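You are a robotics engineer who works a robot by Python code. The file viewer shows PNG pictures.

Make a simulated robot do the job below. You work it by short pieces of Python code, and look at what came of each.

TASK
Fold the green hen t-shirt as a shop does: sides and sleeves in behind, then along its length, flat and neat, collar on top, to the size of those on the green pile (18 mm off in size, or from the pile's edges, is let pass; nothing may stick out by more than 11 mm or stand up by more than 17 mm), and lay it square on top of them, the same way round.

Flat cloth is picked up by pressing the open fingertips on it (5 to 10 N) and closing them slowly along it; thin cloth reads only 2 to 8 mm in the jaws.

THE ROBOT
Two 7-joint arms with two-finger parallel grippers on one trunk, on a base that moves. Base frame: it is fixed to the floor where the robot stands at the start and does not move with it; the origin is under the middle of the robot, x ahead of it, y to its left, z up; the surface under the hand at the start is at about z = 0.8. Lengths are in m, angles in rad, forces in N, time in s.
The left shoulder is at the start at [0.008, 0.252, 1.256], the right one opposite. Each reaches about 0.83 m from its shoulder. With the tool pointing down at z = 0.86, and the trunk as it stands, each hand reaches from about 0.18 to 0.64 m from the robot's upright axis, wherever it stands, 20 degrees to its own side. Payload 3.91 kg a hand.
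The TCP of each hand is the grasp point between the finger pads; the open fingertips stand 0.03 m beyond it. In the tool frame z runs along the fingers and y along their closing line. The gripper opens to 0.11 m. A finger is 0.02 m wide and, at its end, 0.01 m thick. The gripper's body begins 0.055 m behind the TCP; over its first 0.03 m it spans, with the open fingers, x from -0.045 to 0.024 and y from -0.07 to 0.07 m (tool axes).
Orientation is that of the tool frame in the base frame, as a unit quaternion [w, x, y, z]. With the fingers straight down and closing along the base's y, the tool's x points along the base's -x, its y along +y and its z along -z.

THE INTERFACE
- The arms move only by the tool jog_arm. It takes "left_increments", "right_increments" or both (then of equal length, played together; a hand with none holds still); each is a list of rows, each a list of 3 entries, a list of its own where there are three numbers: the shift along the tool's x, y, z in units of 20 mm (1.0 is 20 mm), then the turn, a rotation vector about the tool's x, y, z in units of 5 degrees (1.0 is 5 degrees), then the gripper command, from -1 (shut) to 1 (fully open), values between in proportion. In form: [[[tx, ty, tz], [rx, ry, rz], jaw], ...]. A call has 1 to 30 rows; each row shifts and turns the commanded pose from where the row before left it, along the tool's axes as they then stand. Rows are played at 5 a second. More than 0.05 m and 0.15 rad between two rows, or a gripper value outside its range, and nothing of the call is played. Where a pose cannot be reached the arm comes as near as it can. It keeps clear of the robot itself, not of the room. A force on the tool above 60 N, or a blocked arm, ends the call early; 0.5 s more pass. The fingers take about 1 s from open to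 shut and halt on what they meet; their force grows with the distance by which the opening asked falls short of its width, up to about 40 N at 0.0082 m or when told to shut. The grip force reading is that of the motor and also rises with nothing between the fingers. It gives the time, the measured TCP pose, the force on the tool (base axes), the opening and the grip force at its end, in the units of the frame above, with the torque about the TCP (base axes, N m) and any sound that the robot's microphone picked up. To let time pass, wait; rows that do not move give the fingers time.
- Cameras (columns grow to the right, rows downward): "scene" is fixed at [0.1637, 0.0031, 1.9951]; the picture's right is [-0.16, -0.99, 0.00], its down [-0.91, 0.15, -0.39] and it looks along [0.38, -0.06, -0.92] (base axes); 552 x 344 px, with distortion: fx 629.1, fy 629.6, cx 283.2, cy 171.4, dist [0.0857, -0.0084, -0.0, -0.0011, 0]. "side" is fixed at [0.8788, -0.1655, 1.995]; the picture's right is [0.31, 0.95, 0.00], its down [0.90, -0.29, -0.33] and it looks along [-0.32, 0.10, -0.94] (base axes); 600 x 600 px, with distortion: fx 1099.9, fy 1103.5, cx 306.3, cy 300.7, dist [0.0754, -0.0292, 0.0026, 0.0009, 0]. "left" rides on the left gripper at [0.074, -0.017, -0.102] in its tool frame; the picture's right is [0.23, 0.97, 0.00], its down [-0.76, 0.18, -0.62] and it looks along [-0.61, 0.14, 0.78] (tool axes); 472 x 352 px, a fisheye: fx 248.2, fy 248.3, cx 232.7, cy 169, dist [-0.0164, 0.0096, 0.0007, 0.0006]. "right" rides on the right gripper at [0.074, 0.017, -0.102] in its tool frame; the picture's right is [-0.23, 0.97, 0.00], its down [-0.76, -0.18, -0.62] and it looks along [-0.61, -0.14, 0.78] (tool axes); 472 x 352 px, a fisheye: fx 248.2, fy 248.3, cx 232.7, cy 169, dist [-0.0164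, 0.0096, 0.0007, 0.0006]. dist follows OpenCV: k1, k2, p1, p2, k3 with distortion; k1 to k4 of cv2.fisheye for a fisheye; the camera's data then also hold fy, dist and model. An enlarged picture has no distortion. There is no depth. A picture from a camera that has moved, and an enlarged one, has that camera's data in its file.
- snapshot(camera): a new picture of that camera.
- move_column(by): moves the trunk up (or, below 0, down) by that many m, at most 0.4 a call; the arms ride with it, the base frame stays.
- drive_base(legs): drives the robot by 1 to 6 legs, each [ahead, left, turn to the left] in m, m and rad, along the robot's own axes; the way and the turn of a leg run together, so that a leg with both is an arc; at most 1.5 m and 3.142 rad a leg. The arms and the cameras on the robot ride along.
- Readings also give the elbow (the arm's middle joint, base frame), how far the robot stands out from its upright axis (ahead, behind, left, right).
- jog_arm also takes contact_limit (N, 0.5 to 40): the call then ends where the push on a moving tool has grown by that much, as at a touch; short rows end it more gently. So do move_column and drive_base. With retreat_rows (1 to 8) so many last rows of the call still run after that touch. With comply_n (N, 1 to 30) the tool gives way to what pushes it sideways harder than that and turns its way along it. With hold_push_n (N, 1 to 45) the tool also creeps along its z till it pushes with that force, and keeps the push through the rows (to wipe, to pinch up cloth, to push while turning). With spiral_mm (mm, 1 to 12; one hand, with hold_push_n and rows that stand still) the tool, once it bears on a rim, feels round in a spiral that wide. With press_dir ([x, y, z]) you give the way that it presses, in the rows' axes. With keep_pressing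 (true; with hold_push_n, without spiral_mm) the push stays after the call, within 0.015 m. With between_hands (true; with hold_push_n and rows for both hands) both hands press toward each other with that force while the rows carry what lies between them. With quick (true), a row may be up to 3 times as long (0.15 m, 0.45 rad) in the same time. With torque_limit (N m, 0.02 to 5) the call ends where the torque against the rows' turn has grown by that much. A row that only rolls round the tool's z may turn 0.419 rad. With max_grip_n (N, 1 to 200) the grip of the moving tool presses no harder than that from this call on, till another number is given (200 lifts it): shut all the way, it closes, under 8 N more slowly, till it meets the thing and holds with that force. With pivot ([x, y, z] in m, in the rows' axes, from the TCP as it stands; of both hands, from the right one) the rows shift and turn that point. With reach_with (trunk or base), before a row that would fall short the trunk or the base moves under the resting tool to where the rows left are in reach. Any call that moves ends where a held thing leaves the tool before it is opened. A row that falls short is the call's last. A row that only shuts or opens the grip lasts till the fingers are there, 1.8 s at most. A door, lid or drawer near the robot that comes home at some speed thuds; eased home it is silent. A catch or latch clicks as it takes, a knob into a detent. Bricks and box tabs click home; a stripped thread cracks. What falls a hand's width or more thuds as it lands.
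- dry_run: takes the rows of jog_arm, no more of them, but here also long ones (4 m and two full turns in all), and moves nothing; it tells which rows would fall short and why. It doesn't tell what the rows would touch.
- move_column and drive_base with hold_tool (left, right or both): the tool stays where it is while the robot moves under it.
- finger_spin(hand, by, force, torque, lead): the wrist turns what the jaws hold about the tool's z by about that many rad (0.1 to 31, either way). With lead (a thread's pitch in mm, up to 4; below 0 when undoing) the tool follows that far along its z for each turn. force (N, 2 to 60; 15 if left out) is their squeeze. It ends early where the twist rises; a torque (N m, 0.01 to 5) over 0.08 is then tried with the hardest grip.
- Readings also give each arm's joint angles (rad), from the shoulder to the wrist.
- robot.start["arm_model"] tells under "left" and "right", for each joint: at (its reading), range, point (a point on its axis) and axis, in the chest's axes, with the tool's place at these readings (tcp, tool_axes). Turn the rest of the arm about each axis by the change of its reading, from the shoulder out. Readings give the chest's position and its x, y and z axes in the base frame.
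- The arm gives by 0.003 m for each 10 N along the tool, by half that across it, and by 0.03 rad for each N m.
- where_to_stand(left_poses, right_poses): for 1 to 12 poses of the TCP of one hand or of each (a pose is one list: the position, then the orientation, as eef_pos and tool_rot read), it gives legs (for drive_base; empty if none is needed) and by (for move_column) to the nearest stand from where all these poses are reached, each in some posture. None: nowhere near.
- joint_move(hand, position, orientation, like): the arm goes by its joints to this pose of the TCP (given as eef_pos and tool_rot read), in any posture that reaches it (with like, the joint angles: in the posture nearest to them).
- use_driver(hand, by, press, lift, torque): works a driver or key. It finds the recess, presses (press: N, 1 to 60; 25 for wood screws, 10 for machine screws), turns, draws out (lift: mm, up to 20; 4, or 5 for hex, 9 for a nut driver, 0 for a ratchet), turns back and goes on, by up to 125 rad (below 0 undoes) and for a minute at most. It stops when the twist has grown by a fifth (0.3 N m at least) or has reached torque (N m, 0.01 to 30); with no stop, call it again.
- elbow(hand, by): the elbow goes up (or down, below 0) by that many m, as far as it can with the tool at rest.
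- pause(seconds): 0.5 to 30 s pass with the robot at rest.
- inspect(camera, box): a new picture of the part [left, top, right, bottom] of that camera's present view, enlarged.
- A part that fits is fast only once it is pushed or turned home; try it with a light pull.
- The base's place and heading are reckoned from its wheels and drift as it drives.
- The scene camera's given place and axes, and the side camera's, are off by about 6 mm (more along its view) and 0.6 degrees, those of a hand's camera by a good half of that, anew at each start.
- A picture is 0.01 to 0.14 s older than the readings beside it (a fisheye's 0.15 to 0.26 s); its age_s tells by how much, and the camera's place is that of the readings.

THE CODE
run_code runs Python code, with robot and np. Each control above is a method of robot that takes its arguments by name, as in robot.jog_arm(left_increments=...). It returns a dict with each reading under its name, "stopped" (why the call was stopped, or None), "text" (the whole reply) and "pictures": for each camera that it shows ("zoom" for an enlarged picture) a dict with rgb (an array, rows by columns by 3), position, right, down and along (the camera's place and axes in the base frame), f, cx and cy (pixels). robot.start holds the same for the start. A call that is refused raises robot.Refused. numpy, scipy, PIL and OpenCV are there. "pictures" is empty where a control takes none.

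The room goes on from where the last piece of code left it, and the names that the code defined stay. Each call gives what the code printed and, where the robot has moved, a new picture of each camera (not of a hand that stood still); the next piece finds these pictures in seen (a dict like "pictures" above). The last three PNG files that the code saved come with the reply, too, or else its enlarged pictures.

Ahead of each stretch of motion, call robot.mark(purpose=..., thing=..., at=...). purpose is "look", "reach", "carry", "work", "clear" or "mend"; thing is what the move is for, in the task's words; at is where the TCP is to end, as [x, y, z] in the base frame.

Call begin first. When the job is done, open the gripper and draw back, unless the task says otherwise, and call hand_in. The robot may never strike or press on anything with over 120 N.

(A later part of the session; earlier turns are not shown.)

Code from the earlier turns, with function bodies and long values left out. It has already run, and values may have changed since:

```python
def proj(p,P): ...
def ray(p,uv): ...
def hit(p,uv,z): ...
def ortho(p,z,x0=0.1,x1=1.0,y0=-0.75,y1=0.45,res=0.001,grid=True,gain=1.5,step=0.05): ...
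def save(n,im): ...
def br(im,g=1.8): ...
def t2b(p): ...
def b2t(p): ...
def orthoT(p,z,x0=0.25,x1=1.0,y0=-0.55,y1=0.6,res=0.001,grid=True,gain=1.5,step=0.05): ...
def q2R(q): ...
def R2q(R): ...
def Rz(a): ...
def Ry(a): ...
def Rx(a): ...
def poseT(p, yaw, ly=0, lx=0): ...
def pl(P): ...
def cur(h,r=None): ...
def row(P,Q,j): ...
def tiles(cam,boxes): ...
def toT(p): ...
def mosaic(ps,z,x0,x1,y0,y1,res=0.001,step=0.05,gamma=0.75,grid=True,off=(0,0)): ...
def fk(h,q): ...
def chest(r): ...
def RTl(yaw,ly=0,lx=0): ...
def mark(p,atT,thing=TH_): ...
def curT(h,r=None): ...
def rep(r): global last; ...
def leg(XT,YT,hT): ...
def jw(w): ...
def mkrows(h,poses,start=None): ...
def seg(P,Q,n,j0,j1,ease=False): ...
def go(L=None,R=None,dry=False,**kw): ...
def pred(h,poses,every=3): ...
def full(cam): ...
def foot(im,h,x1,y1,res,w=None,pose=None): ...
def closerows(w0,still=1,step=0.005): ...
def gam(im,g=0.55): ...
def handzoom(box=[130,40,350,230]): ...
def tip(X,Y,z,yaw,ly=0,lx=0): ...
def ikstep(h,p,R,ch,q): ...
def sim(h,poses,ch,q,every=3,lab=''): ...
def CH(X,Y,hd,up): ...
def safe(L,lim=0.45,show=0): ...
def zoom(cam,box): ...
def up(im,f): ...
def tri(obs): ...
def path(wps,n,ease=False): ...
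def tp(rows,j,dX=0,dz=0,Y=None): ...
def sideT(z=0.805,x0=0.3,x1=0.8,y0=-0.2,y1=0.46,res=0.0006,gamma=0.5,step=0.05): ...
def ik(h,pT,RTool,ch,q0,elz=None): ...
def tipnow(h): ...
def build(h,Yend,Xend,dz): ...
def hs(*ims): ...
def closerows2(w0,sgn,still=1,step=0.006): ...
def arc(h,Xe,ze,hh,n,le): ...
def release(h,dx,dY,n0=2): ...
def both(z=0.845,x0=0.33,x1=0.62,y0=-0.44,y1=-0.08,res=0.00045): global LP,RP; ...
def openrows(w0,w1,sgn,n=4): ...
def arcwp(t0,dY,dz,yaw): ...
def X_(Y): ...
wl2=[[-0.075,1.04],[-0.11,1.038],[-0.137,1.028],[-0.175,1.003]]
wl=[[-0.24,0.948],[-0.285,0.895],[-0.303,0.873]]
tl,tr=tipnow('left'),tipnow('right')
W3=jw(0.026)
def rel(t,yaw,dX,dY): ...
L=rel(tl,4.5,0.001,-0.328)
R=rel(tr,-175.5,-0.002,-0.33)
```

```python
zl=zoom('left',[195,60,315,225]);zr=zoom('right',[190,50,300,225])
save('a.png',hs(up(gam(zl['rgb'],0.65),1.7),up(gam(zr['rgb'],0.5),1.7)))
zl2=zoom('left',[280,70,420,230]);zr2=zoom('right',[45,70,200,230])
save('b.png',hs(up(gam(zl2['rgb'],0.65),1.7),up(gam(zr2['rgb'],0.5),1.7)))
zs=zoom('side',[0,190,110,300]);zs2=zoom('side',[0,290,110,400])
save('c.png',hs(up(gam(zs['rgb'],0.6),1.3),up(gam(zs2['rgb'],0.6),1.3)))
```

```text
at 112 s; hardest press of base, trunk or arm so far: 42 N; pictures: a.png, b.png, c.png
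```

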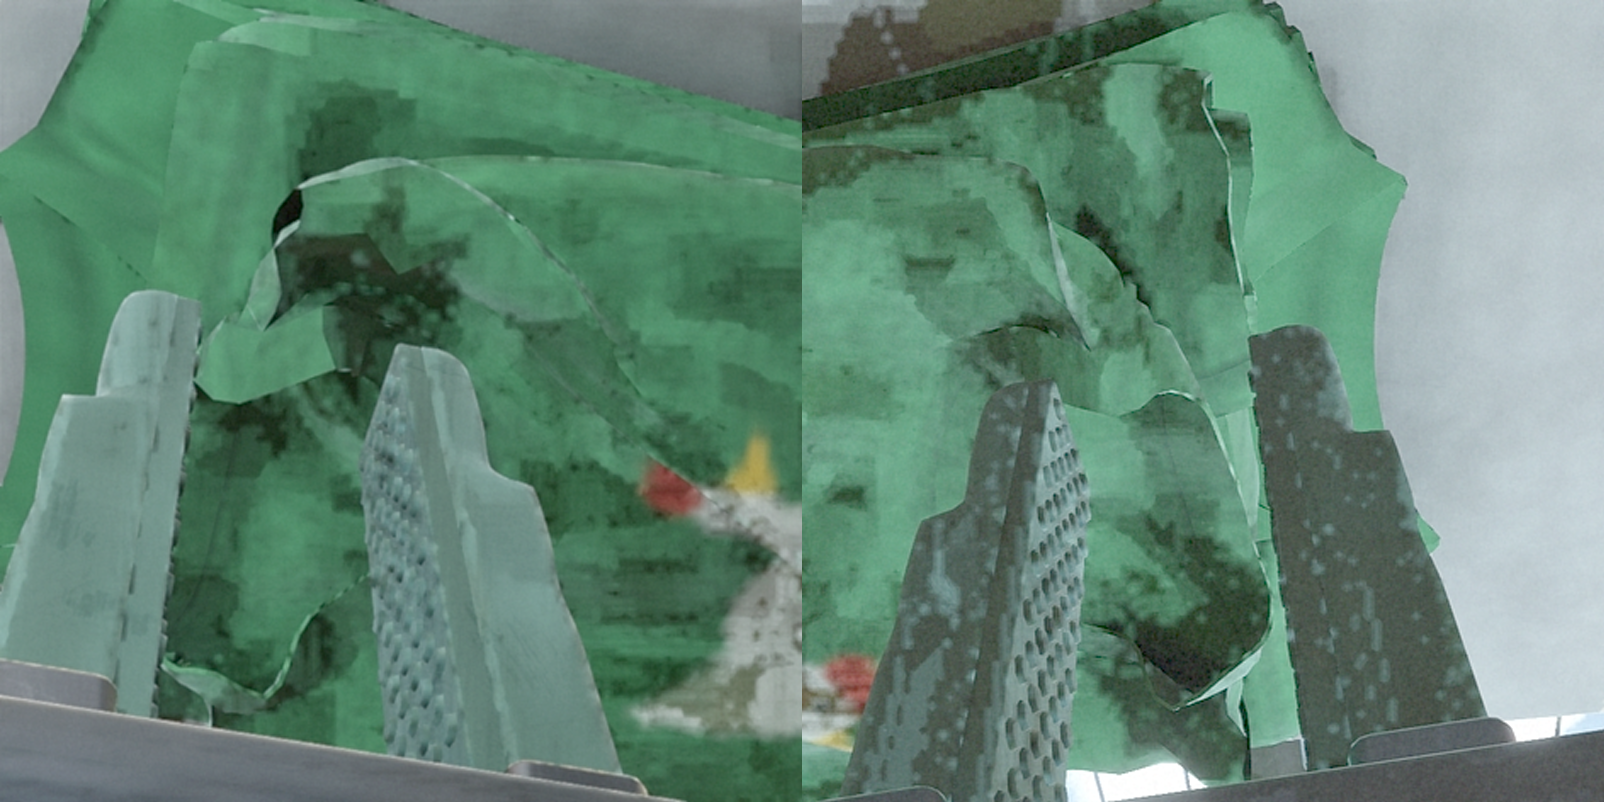

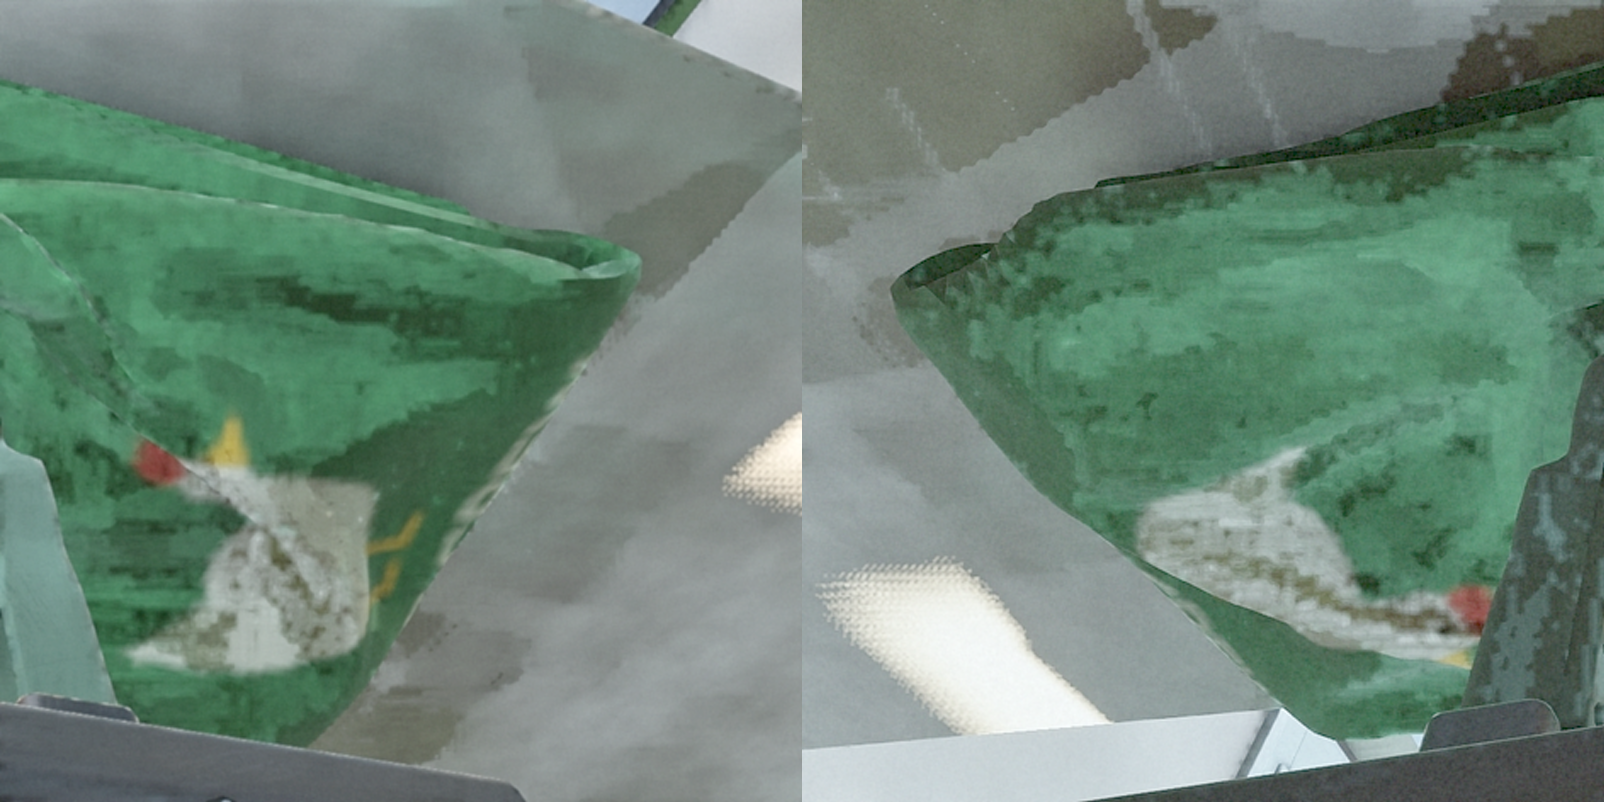

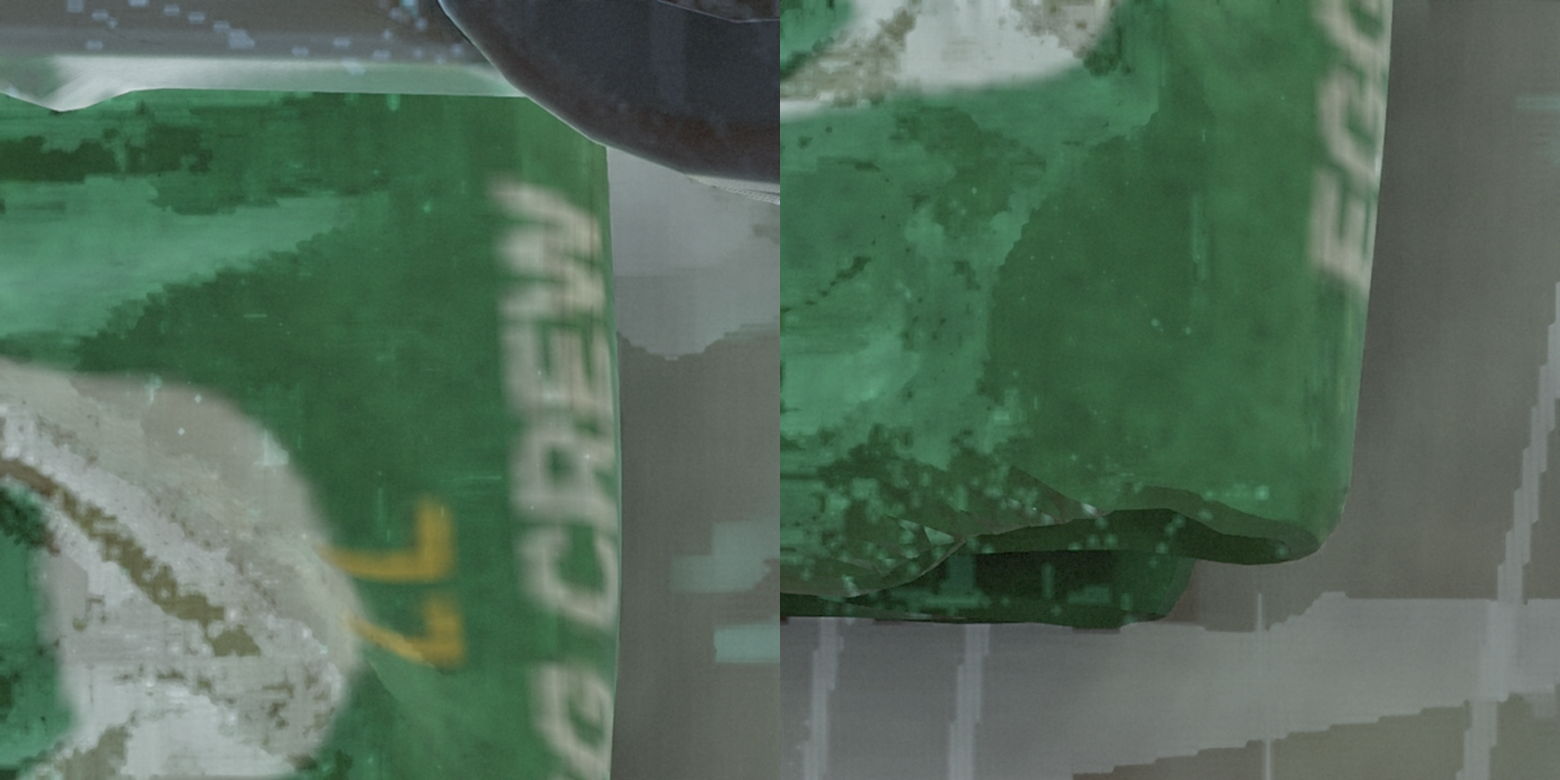

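```python
def sh(p,d): q=dict(p);q['position']=np.array(p['position'])+t2b(d);return q
OFFR=[0,0.007,0]
def T2(a,pa,b,pb,lab):
    print(lab,tri([(a,np.array(pa)/1.7),(sh(b,OFFR),(np.array(pb)-[802,0])/1.7)]))
T2(zl2,(120,655),zr2,(1303,452),'hen tail')
T2(zl2,(157,462),zr2,(1470,603),'comb')
T2(zl2,(368,550),zr2,(1170,580),'belly?')
T2(zl2,(215,575),zr2,(1345,560),'back')
T2(zl,(325,308),zr,(1175,708),'near neck pt')
T2(zl,(165,660),zr,(1170,392),'far neck pt?')
T2(zl,(300,185),zr,(1245,730),'near corner')
print('feet',tri([(zl2,np.array((420,515))/1.7),(zs,np.array((435,500))/1.3)]))
print('belly',tri([(zl2,np.array((368,550))/1.7),(zs,np.array((320,553))/1.3)]))
print('W',tri([(zl2,np.array((585,360))/1.7),(zs,np.array((497,182))/1.3)]))
print('pile neck near',tri([(seen['left'],(167,91)),(sh(seen['right'],OFFR),(304,167))]))
```

```text
hen tail (array([ 0.505, -0.206,  0.877]), [0.0007, 0.0007])
comb (array([ 0.442, -0.229,  0.873]), [0.0009, 0.0009])
belly? (array([ 0.459, -0.141,  0.863]), [0.0064, 0.0064])
back (array([ 0.467, -0.2  ,  0.878]), [0.0009, 0.0009])
near neck pt (array([ 0.421, -0.314,  0.878]), [0.0021, 0.0021])
far neck pt? (array([ 0.517, -0.323,  0.882]), [0.0004, 0.0004])
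near corner (array([ 0.403, -0.328,  0.872]), [0.001, 0.001])
feet (array([ 0.444, -0.137,  0.856]), [0.0006, 0.0006])
belly (array([ 0.456, -0.151,  0.864]), [0.0003, 0.0003])
W (array([ 0.389, -0.133,  0.857]), [0.0004, 0.0004])
pile neck near (array([ 0.433, -0.39 ,  0.84 ]), [0.0019, 0.0019])
at 112 s; hardest press of base, trunk or arm so far: 42 N; pictures: none, as the robot has not moved
```

```python
tl,tr=tipnow('left'),tipnow('right')
L=tp(path([[*tl,4.5,0,0],[0.397,-0.344,0.89,4.5,0,0],[0.397,-0.3435,0.855,4.5,0,0]],7,True),-1)
R=tp(path([[*tr,-175.5,0,0],[0.554,-0.337,0.888,-175.5,0,0],[0.555,-0.337,0.851,-175.5,0,0]],7,True),-1)
if safe(L) and go(L,R,dry=True).startswith('every'):
    mark('reach',L[-1][0]);r=go(L,R)
    z0=[[[0,0,0],[0,0,0],-1]]*4
    r=rep(robot.jog_arm(left_increments=z0,right_increments=z0,hold_push_n=2))
save('c.png',both(0.852,res=0.00045,y0=-0.44,y1=-0.08));save('b.png',handzoom([150,50,330,210]))
```

```text
left elbow max Y -0.028 min z 1.104 q end [ 1.24 -0.15 -1.74  1.64  1.1  -1.52  1.87]
DRY: every row is in reach
t 113.6 stopped None
left T [ 0.397 -0.343  0.885] z [ 0.001 -0.004 -1.   ] x [-1.   -0.08 -0.  ] F [ 0.2 -0.   0. ] w 0.0 27.6 elb [ 0.439 -0.038  1.108] q [ 1.25 -0.14 -1.75  1.64  1.11 -1.5   1.88]
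right T [ 0.555 -0.338  0.882] z [ 0.005 -0.003 -1.   ] x [1.   0.09 0.  ] F [-0.1  0.2  0.3] w 0.0 30.7 elb [ 0.456 -0.618  1.153] q [ 1.37  0.56 -1.7   1.78 -1.93  1.34  1.24]
base T [ 0.152 -0.23 ] 2.5 chest [ 0.139 -0.228  1.259] pitch 7.7 [0.5, 0.28, 0.32, 0.47]
t 114.9 stopped None
left T [ 0.397 -0.343  0.882] z [ 0.001 -0.004 -1.   ] x [-1.   -0.08 -0.  ] F [ 0.1 -0.4  0.5] w 0.0 27.3 elb [ 0.438 -0.039  1.107] q [ 1.25 -0.14 -1.75  1.64  1.1  -1.5   1.87]
right T [ 0.555 -0.338  0.879] z [ 0.005 -0.003 -1.   ] x [1.   0.09 0.  ] F [0.1 0.1 0.2] w 0.0 30.9 elb [ 0.456 -0.618  1.151] q [ 1.36  0.56 -1.7   1.78 -1.94  1.34  1.24]
base T [ 0.152 -0.23 ] 2.5 chest [ 0.139 -0.228  1.259] pitch 7.7 [0.5, 0.28, 0.32, 0.47]
at 115 s; hardest press of base, trunk or arm so far: 42 N; pictures: scene, right, left, side, c.png, b.png
```

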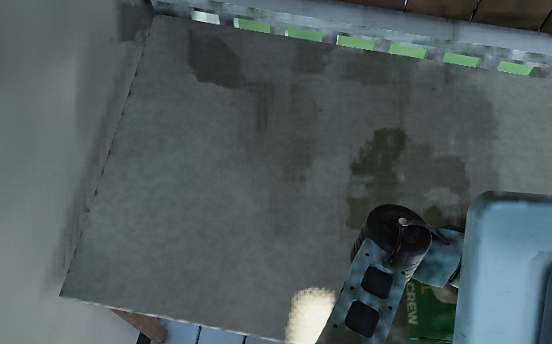

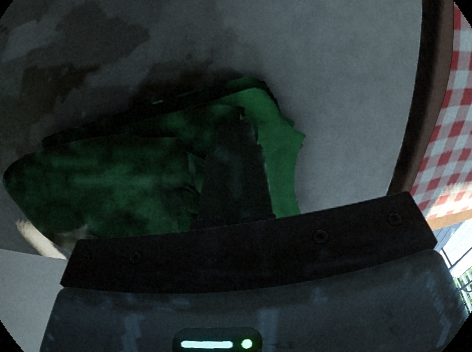

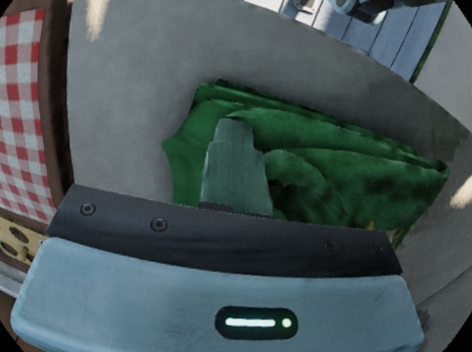

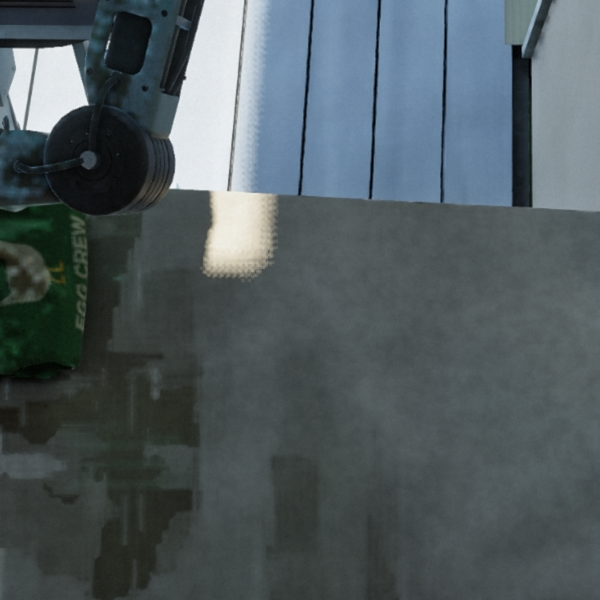

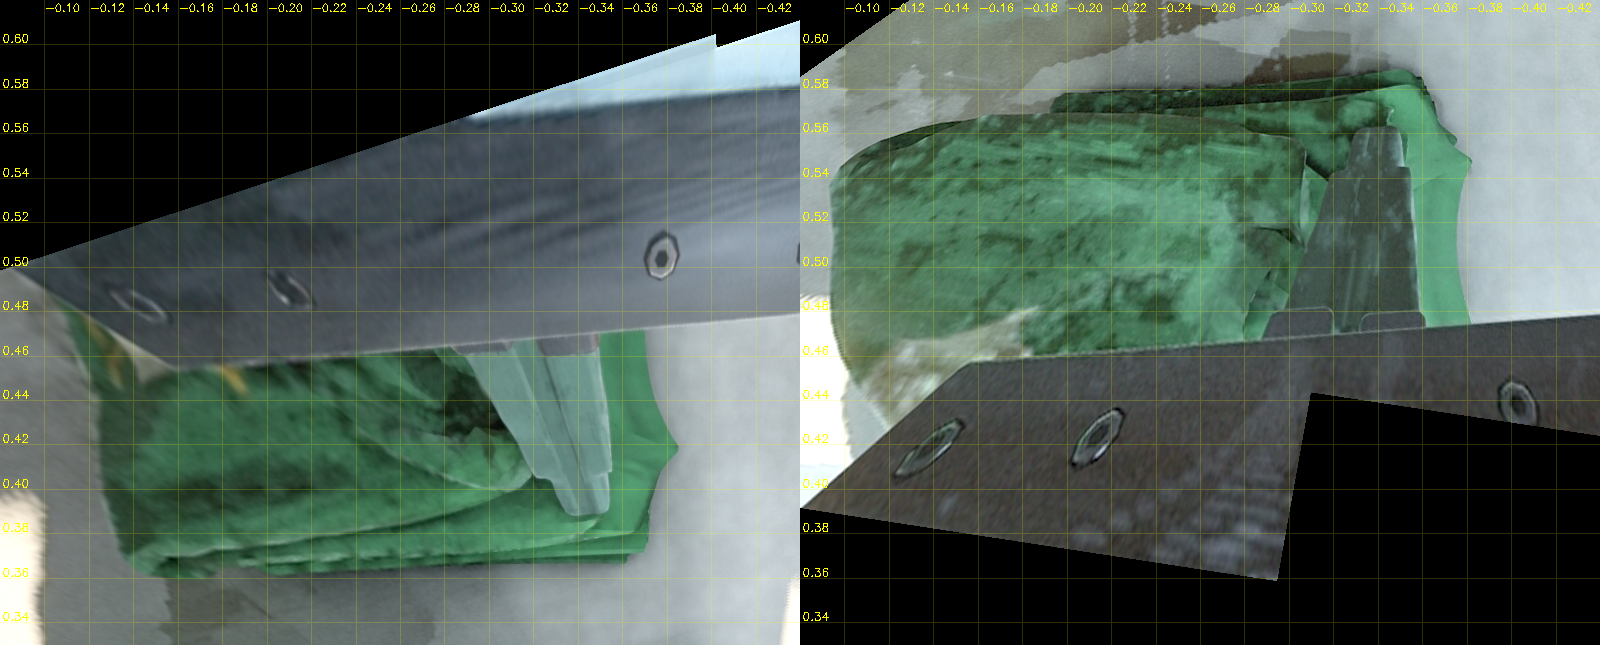

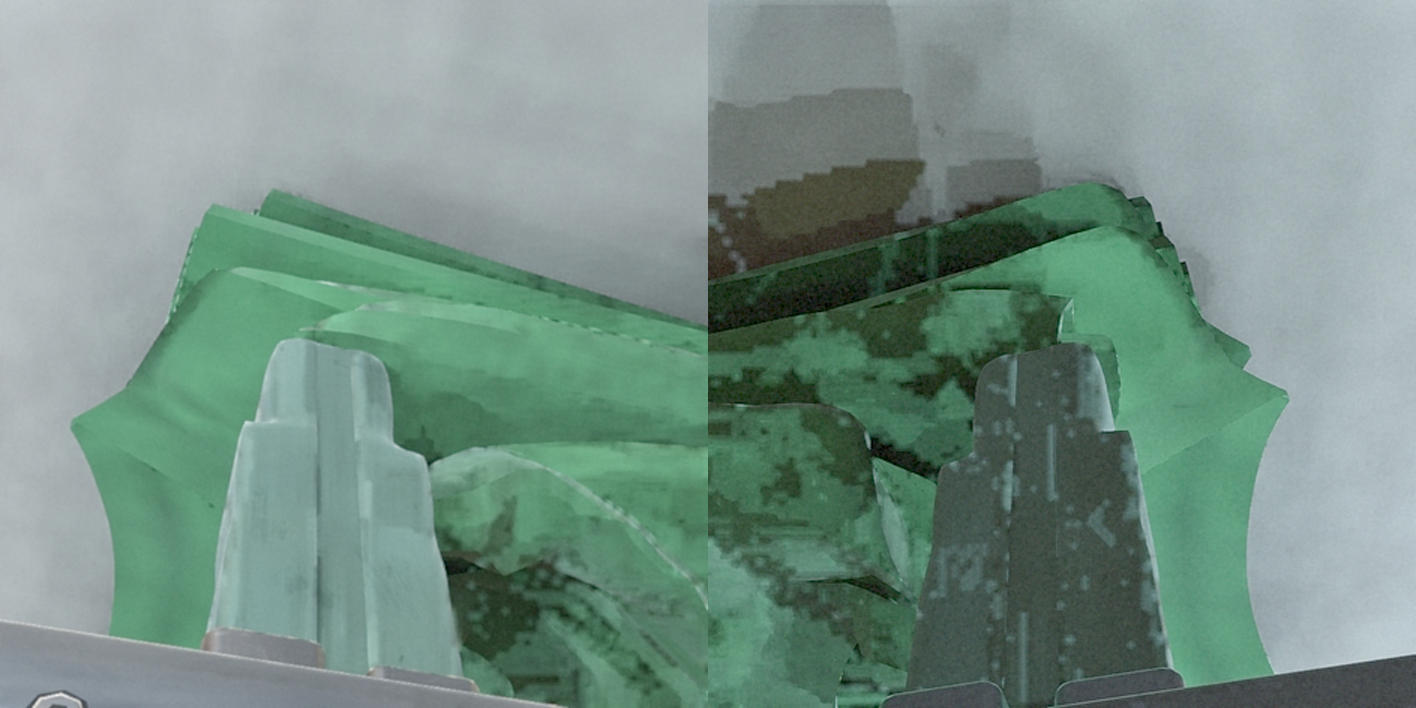

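```python
zl_=[[[0,0,0.1],[0,0,0],-1]]+[[[0,0,0],[0,0,0],-1]]*4;zr_=[[[0,0,0.17],[0,0,0],-1]]+[[[0,0,0],[0,0,0],-1]]*4
r=rep(robot.jog_arm(left_increments=zl_,right_increments=zr_,hold_push_n=2.5))
fz=[r[h+'_contact_force'][2] for h in('left','right')]
if min(fz)>1.3 and max(fz)<5:
    mark('work',[0.398,-0.365,0.88])
    dl=[[[0,-0.021/6/0.02,0],[0,0,0],-1]]*6;dr=[[[0,0.022/6/0.02,0],[0,0,0],-1]]*6
    r=rep(robot.jog_arm(left_increments=dl,right_increments=dr,hold_push_n=2.5))
save('a.png',sideT(x0=0.3,x1=0.62,y0=-0.25,y1=0.0,res=0.0004,z=0.86,step=0.02))
save('c.png',both(0.852,res=0.00045,y0=-0.44,y1=-0.08));save('b.png',handzoom([150,50,330,210]))
```

```text
t 116.5 stopped None
left T [ 0.397 -0.344  0.879] z [ 0.001 -0.004 -1.   ] x [-1.   -0.08 -0.  ] F [ 0.4 -0.   2.2] w 0.0 27.8 elb [ 0.437 -0.039  1.105] q [ 1.24 -0.15 -1.76  1.63  1.1  -1.49  1.87]
right T [ 0.555 -0.338  0.874] z [ 0.005 -0.003 -1.   ] x [1.   0.09 0.  ] F [-0.1 -0.7  2.5] w 0.0 30.8 elb [ 0.455 -0.617  1.149] q [ 1.35  0.56 -1.7   1.77 -1.95  1.33  1.24]
base T [ 0.152 -0.23 ] 2.5 chest [ 0.138 -0.228  1.259] pitch 7.7 [0.5, 0.28, 0.32, 0.47]
t 118.2 stopped None
left T [ 0.399 -0.364  0.876] z [ 0.001 -0.004 -1.   ] x [-1.   -0.08 -0.  ] F [-0.   0.1  0.2] w 0.0 27.4 elb [ 0.431 -0.06   1.104] q [ 1.23 -0.21 -1.75  1.54  1.1  -1.49  1.84]
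right T [ 0.557 -0.36   0.873] z [ 0.004 -0.001 -1.   ] x [1.   0.08 0.  ] F [0.4 1.2 1.6] w 0.0 31.0 elb [ 0.447 -0.634  1.152] q [ 1.35  0.62 -1.7   1.79 -1.94  1.31  1.2 ]
base T [ 0.152 -0.23 ] 2.5 chest [ 0.139 -0.228  1.259] pitch 7.7 [0.5, 0.28, 0.32, 0.49]
at 118 s; hardest press of base, trunk or arm so far: 42 N; pictures: scene, right, left, side, a.png, c.png, b.png
```

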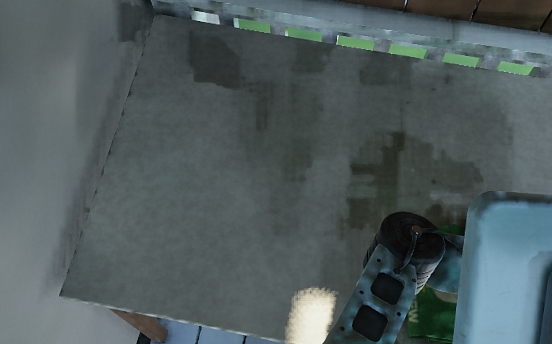

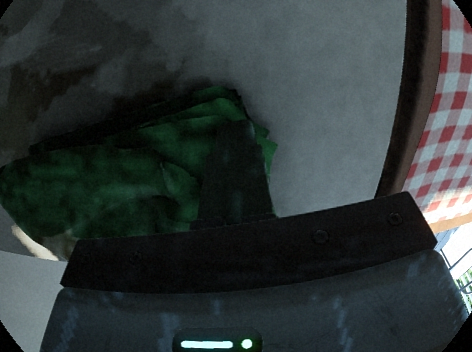

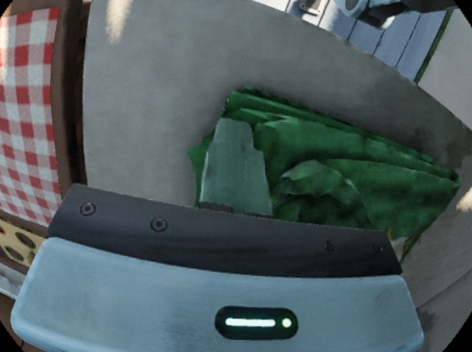

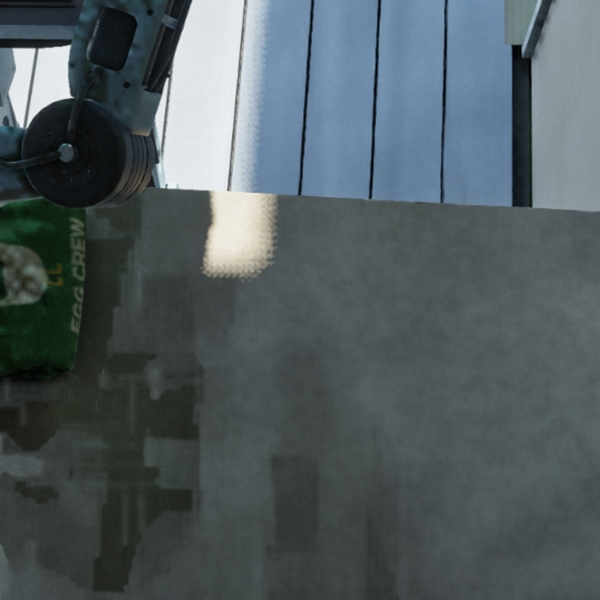

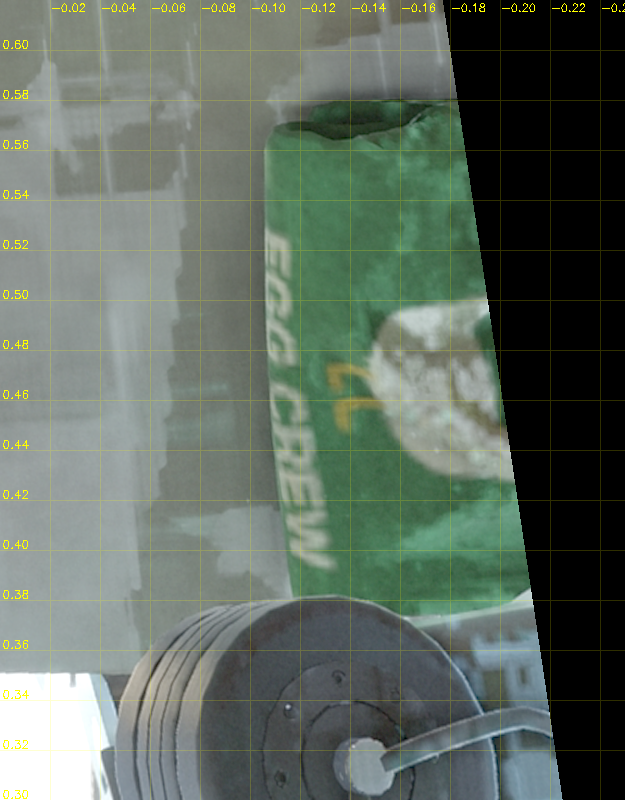

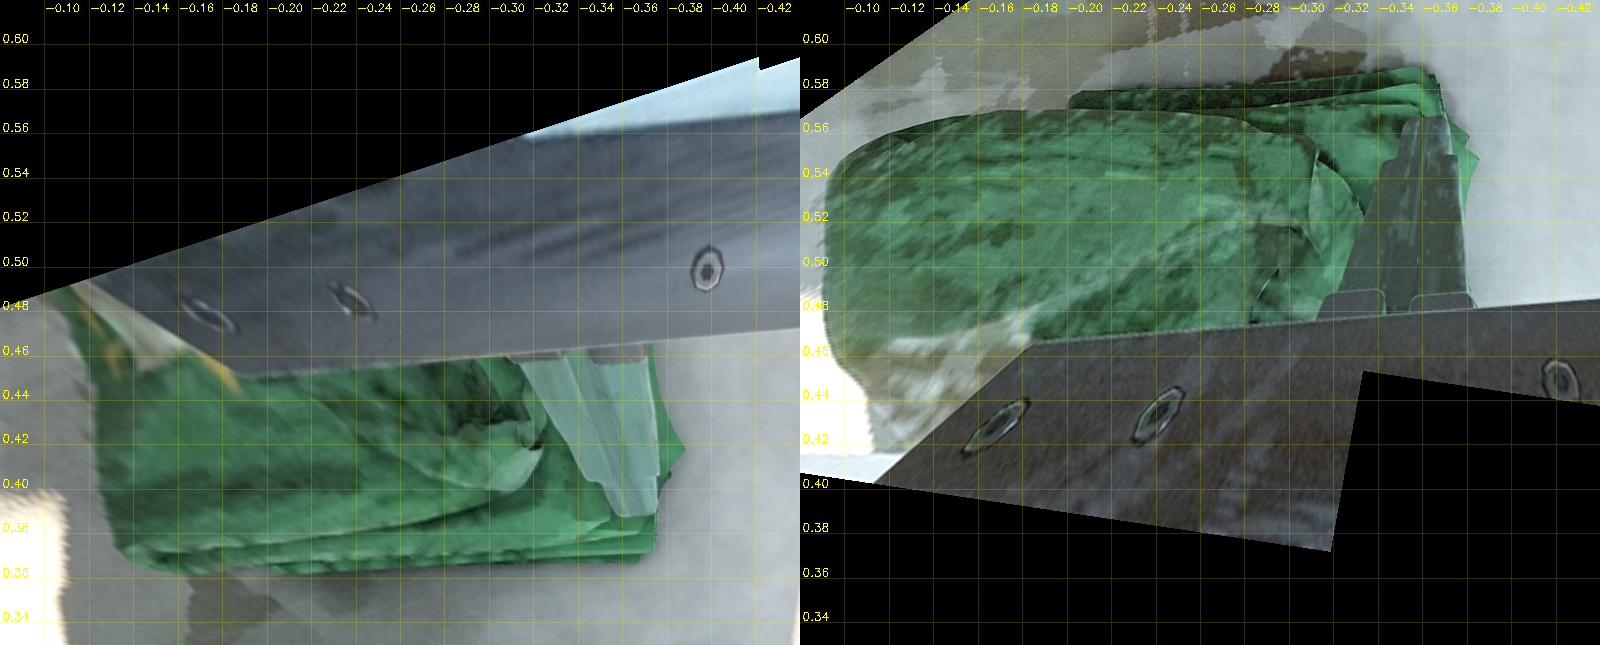

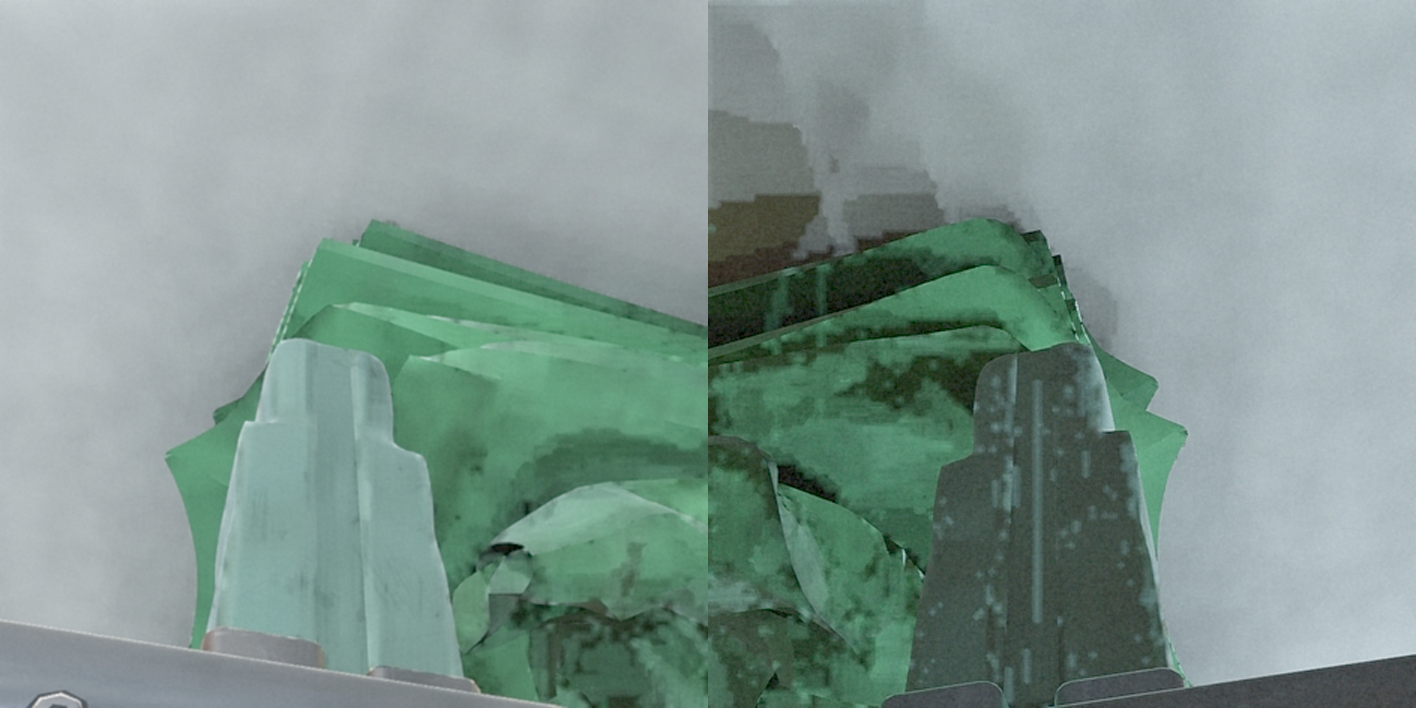

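```python
tl,tr=tipnow('left'),tipnow('right');W3=jw(0.027)
L=tp(path([[*tl,4.5,0,0],[0.397,-0.362,0.865,4.5,0,2],[0.392,-0.35,0.885,4.5,0,6.5]],6,True),W3)
R=tp(path([[*tr,-175.5,0,0],[0.557,-0.359,0.862,-175.5,0,2],[0.557,-0.354,0.882,-175.5,0,6.5]],6,True),W3)
for P in(L,R):
    P[0]=(*P[0][:2],-1);P[1]=(*P[1][:2],-1)
if safe(L) and go(L,R,dry=True).startswith('every'):
    mark('mend',L[-1][0]);r=go(L,R)
LP=full('left');RP=full('right')
a=foot(mosaic(LP,0.85,0.35,0.5,-0.41,-0.26,0.0002,0.01,gamma=0.65),'left',0.5,-0.26,0.0002)
b=foot(mosaic(RP,0.846,0.46,0.61,-0.41,-0.26,0.0002,0.01,gamma=0.55),'right',0.61,-0.26,0.0002)
save('c.png',hs(a,b))
```

```text
left elbow max Y -0.061 min z 1.105 q end [ 1.26 -0.24 -1.68  1.58  1.16 -1.69  1.87]
DRY: every row is in reach
t 120.0 stopped None
left T [ 0.392 -0.354  0.914] z [-0.     0.119 -0.993] x [-1.   -0.08 -0.01] F [-0.   0.1 -0.2] w 0.027 0.0 elb [ 0.437 -0.071  1.124] q [ 1.29 -0.25 -1.71  1.57  1.19 -1.66  1.89]
right T [ 0.557 -0.357  0.911] z [ 0.003  0.113 -0.994] x [1.   0.07 0.01] F [-0.2 -0.2 -0.3] w 0.027 0.0 elb [ 0.438 -0.657  1.164] q [ 1.38  0.7  -1.63  1.87 -1.87  1.28  1.18]
base T [ 0.152 -0.23 ] 2.5 chest [ 0.139 -0.228  1.259] pitch 7.7 [0.5, 0.28, 0.32, 0.51]
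at 120 s; hardest press of base, trunk or arm so far: 42 N; pictures: scene, right, left, side, c.png
```

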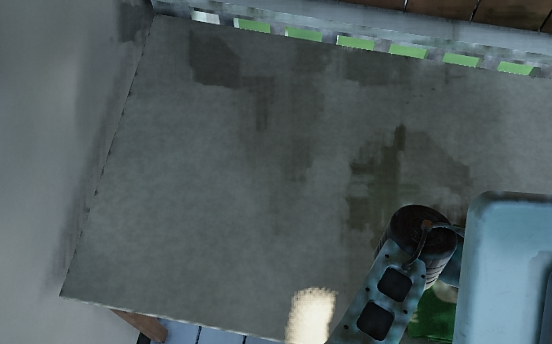

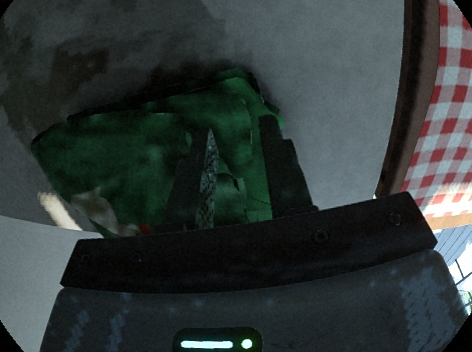

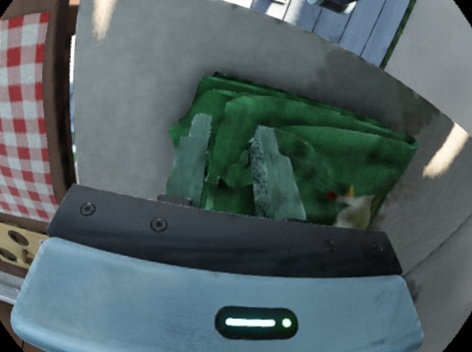

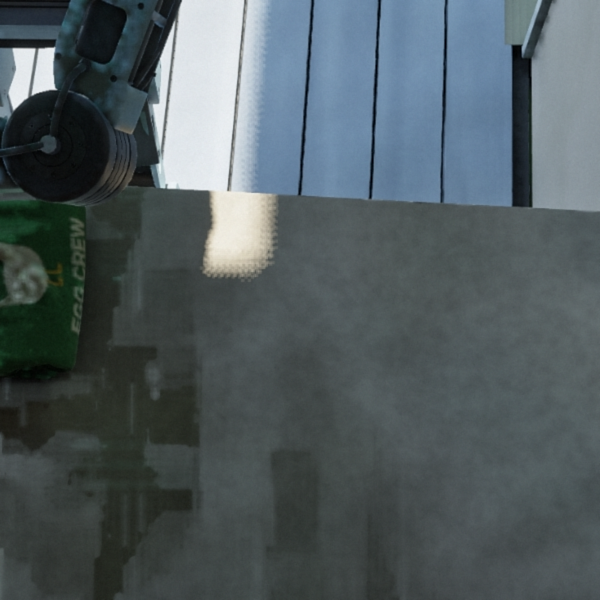

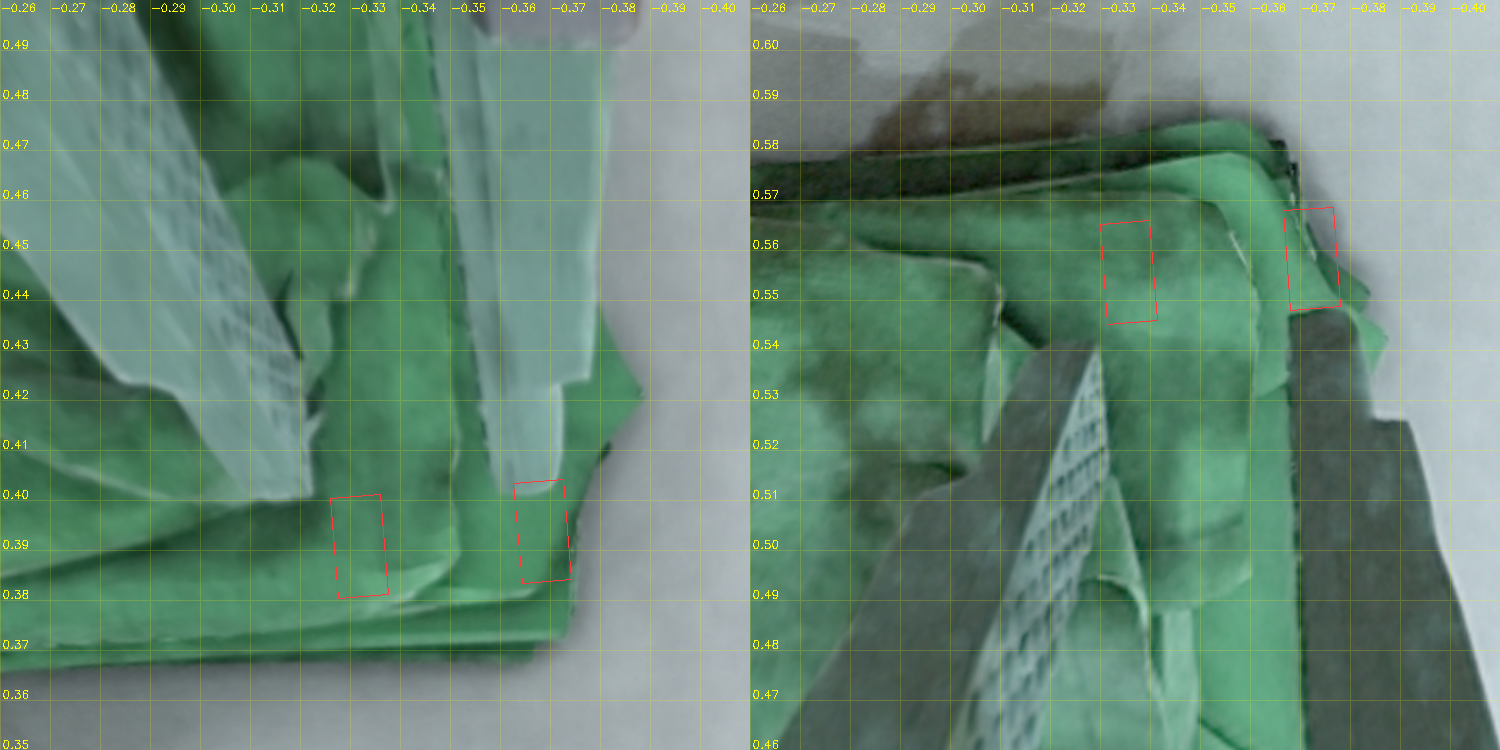

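```python
import inspect as _i
print(tipnow('left'),tipnow('right'))
print(OFFR, W3)
```

```text
[ 0.392 -0.35   0.885] [ 0.557 -0.354  0.881]
[0, 0.007, 0] -0.509090909090909
at 120 s; hardest press of base, trunk or arm so far: 42 N; pictures: none, as the robot has not moved
```

```python
save(both(z=0.85),'a.png') if False else None
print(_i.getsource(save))
im=both(z=0.85)
save(im,'a.png')
save(sideT(z=0.86,x0=0.32,x1=0.62,y0=-0.2,y1=0.0,res=0.0004,step=0.02),'b.png')
save(handzoom(),'c.png')
```

```text
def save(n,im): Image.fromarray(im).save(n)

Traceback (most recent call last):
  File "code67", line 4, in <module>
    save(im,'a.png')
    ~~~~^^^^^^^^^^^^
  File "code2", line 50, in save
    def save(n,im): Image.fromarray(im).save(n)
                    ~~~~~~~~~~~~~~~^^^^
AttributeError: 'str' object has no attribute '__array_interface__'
at 120 s; hardest press of base, trunk or arm so far: 42 N; pictures: 417_zoom.png, 418_zoom.png, 419_zoom.png
```

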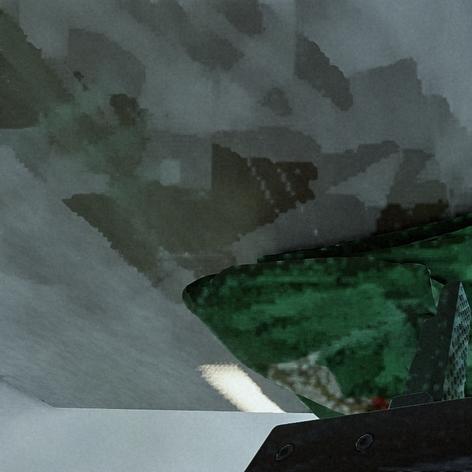

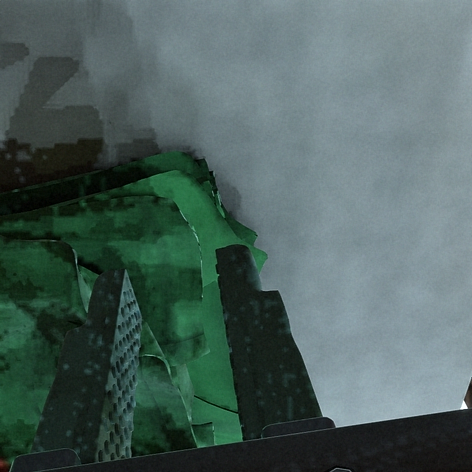

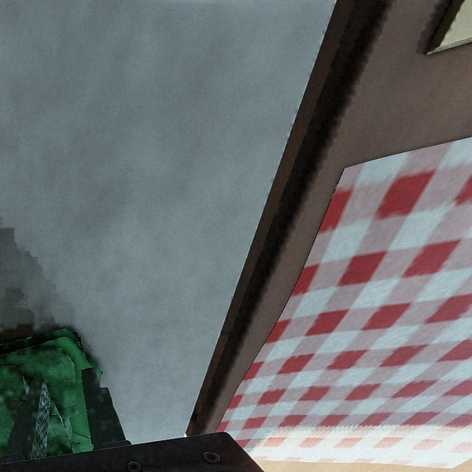

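```python
im=both(z=0.85)
save('a.png',im)
save('b.png',sideT(z=0.86,x0=0.32,x1=0.62,y0=-0.2,y1=0.0,res=0.0004,step=0.02))
save('c.png',handzoom())
```

```text
at 120 s; hardest press of base, trunk or arm so far: 42 N; pictures: a.png, b.png, c.png
```

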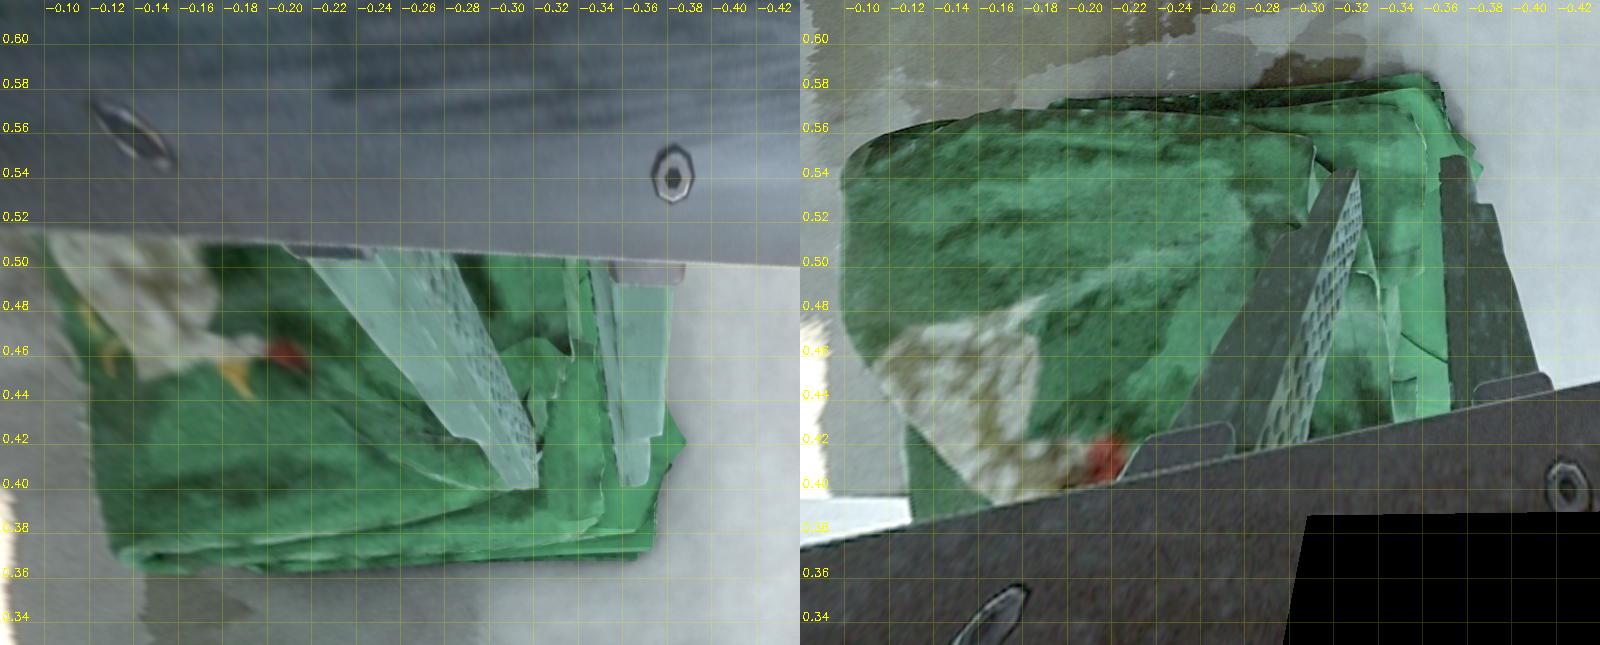

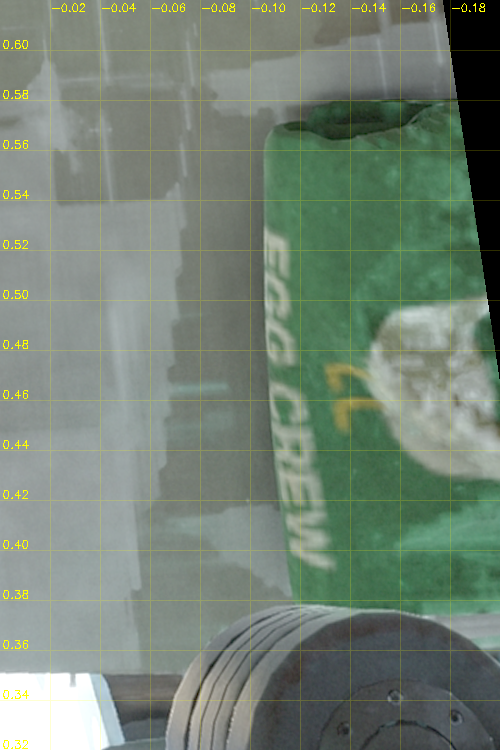

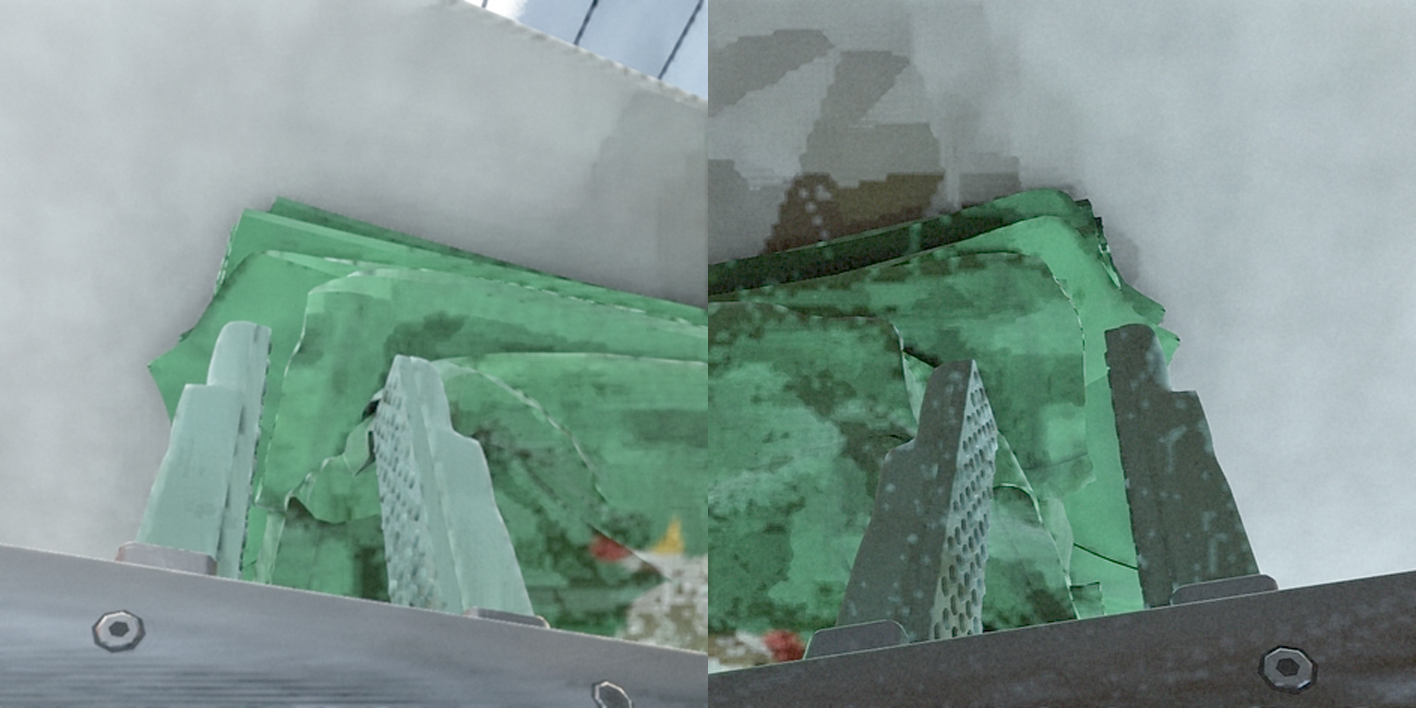

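```python
PL=tip(0.391,-0.341,0.853,4.5,0,6.5);PR=tip(0.556,-0.351,0.848,-175.5,0,6.5)
L=seg(curT('left'),PL,5,W3,W3,True);R=seg(curT('right'),PR,5,W3,W3,True)
t=go(L,R,dry=True)
if t.startswith('every'):
    mark('reach',PL[0]);go(L,R)
    save('c.png',handzoom())
```

```text
DRY: every row is in reach
t 121.7 stopped None
left T [ 0.391 -0.344  0.883] z [-0.006  0.107 -0.994] x [-1.   -0.08 -0.  ] F [ 0.  -0.1  0.6] w 0.027 0.1 elb [ 0.433 -0.061  1.107] q [ 1.24 -0.22 -1.76  1.57  1.14 -1.6   1.87]
right T [ 0.556 -0.354  0.878] z [-0.001  0.112 -0.994] x [1.   0.08 0.01] F [ 0.4 -0.1  0.6] w 0.027 0.0 elb [ 0.436 -0.649  1.148] q [ 1.32  0.67 -1.65  1.81 -1.92  1.24  1.16]
base T [ 0.152 -0.23 ] 2.5 chest [ 0.139 -0.228  1.259] pitch 7.7 [0.5, 0.28, 0.32, 0.5]
at 122 s; hardest press of base, trunk or arm so far: 42 N; pictures: scene, right, left, side, c.png
```

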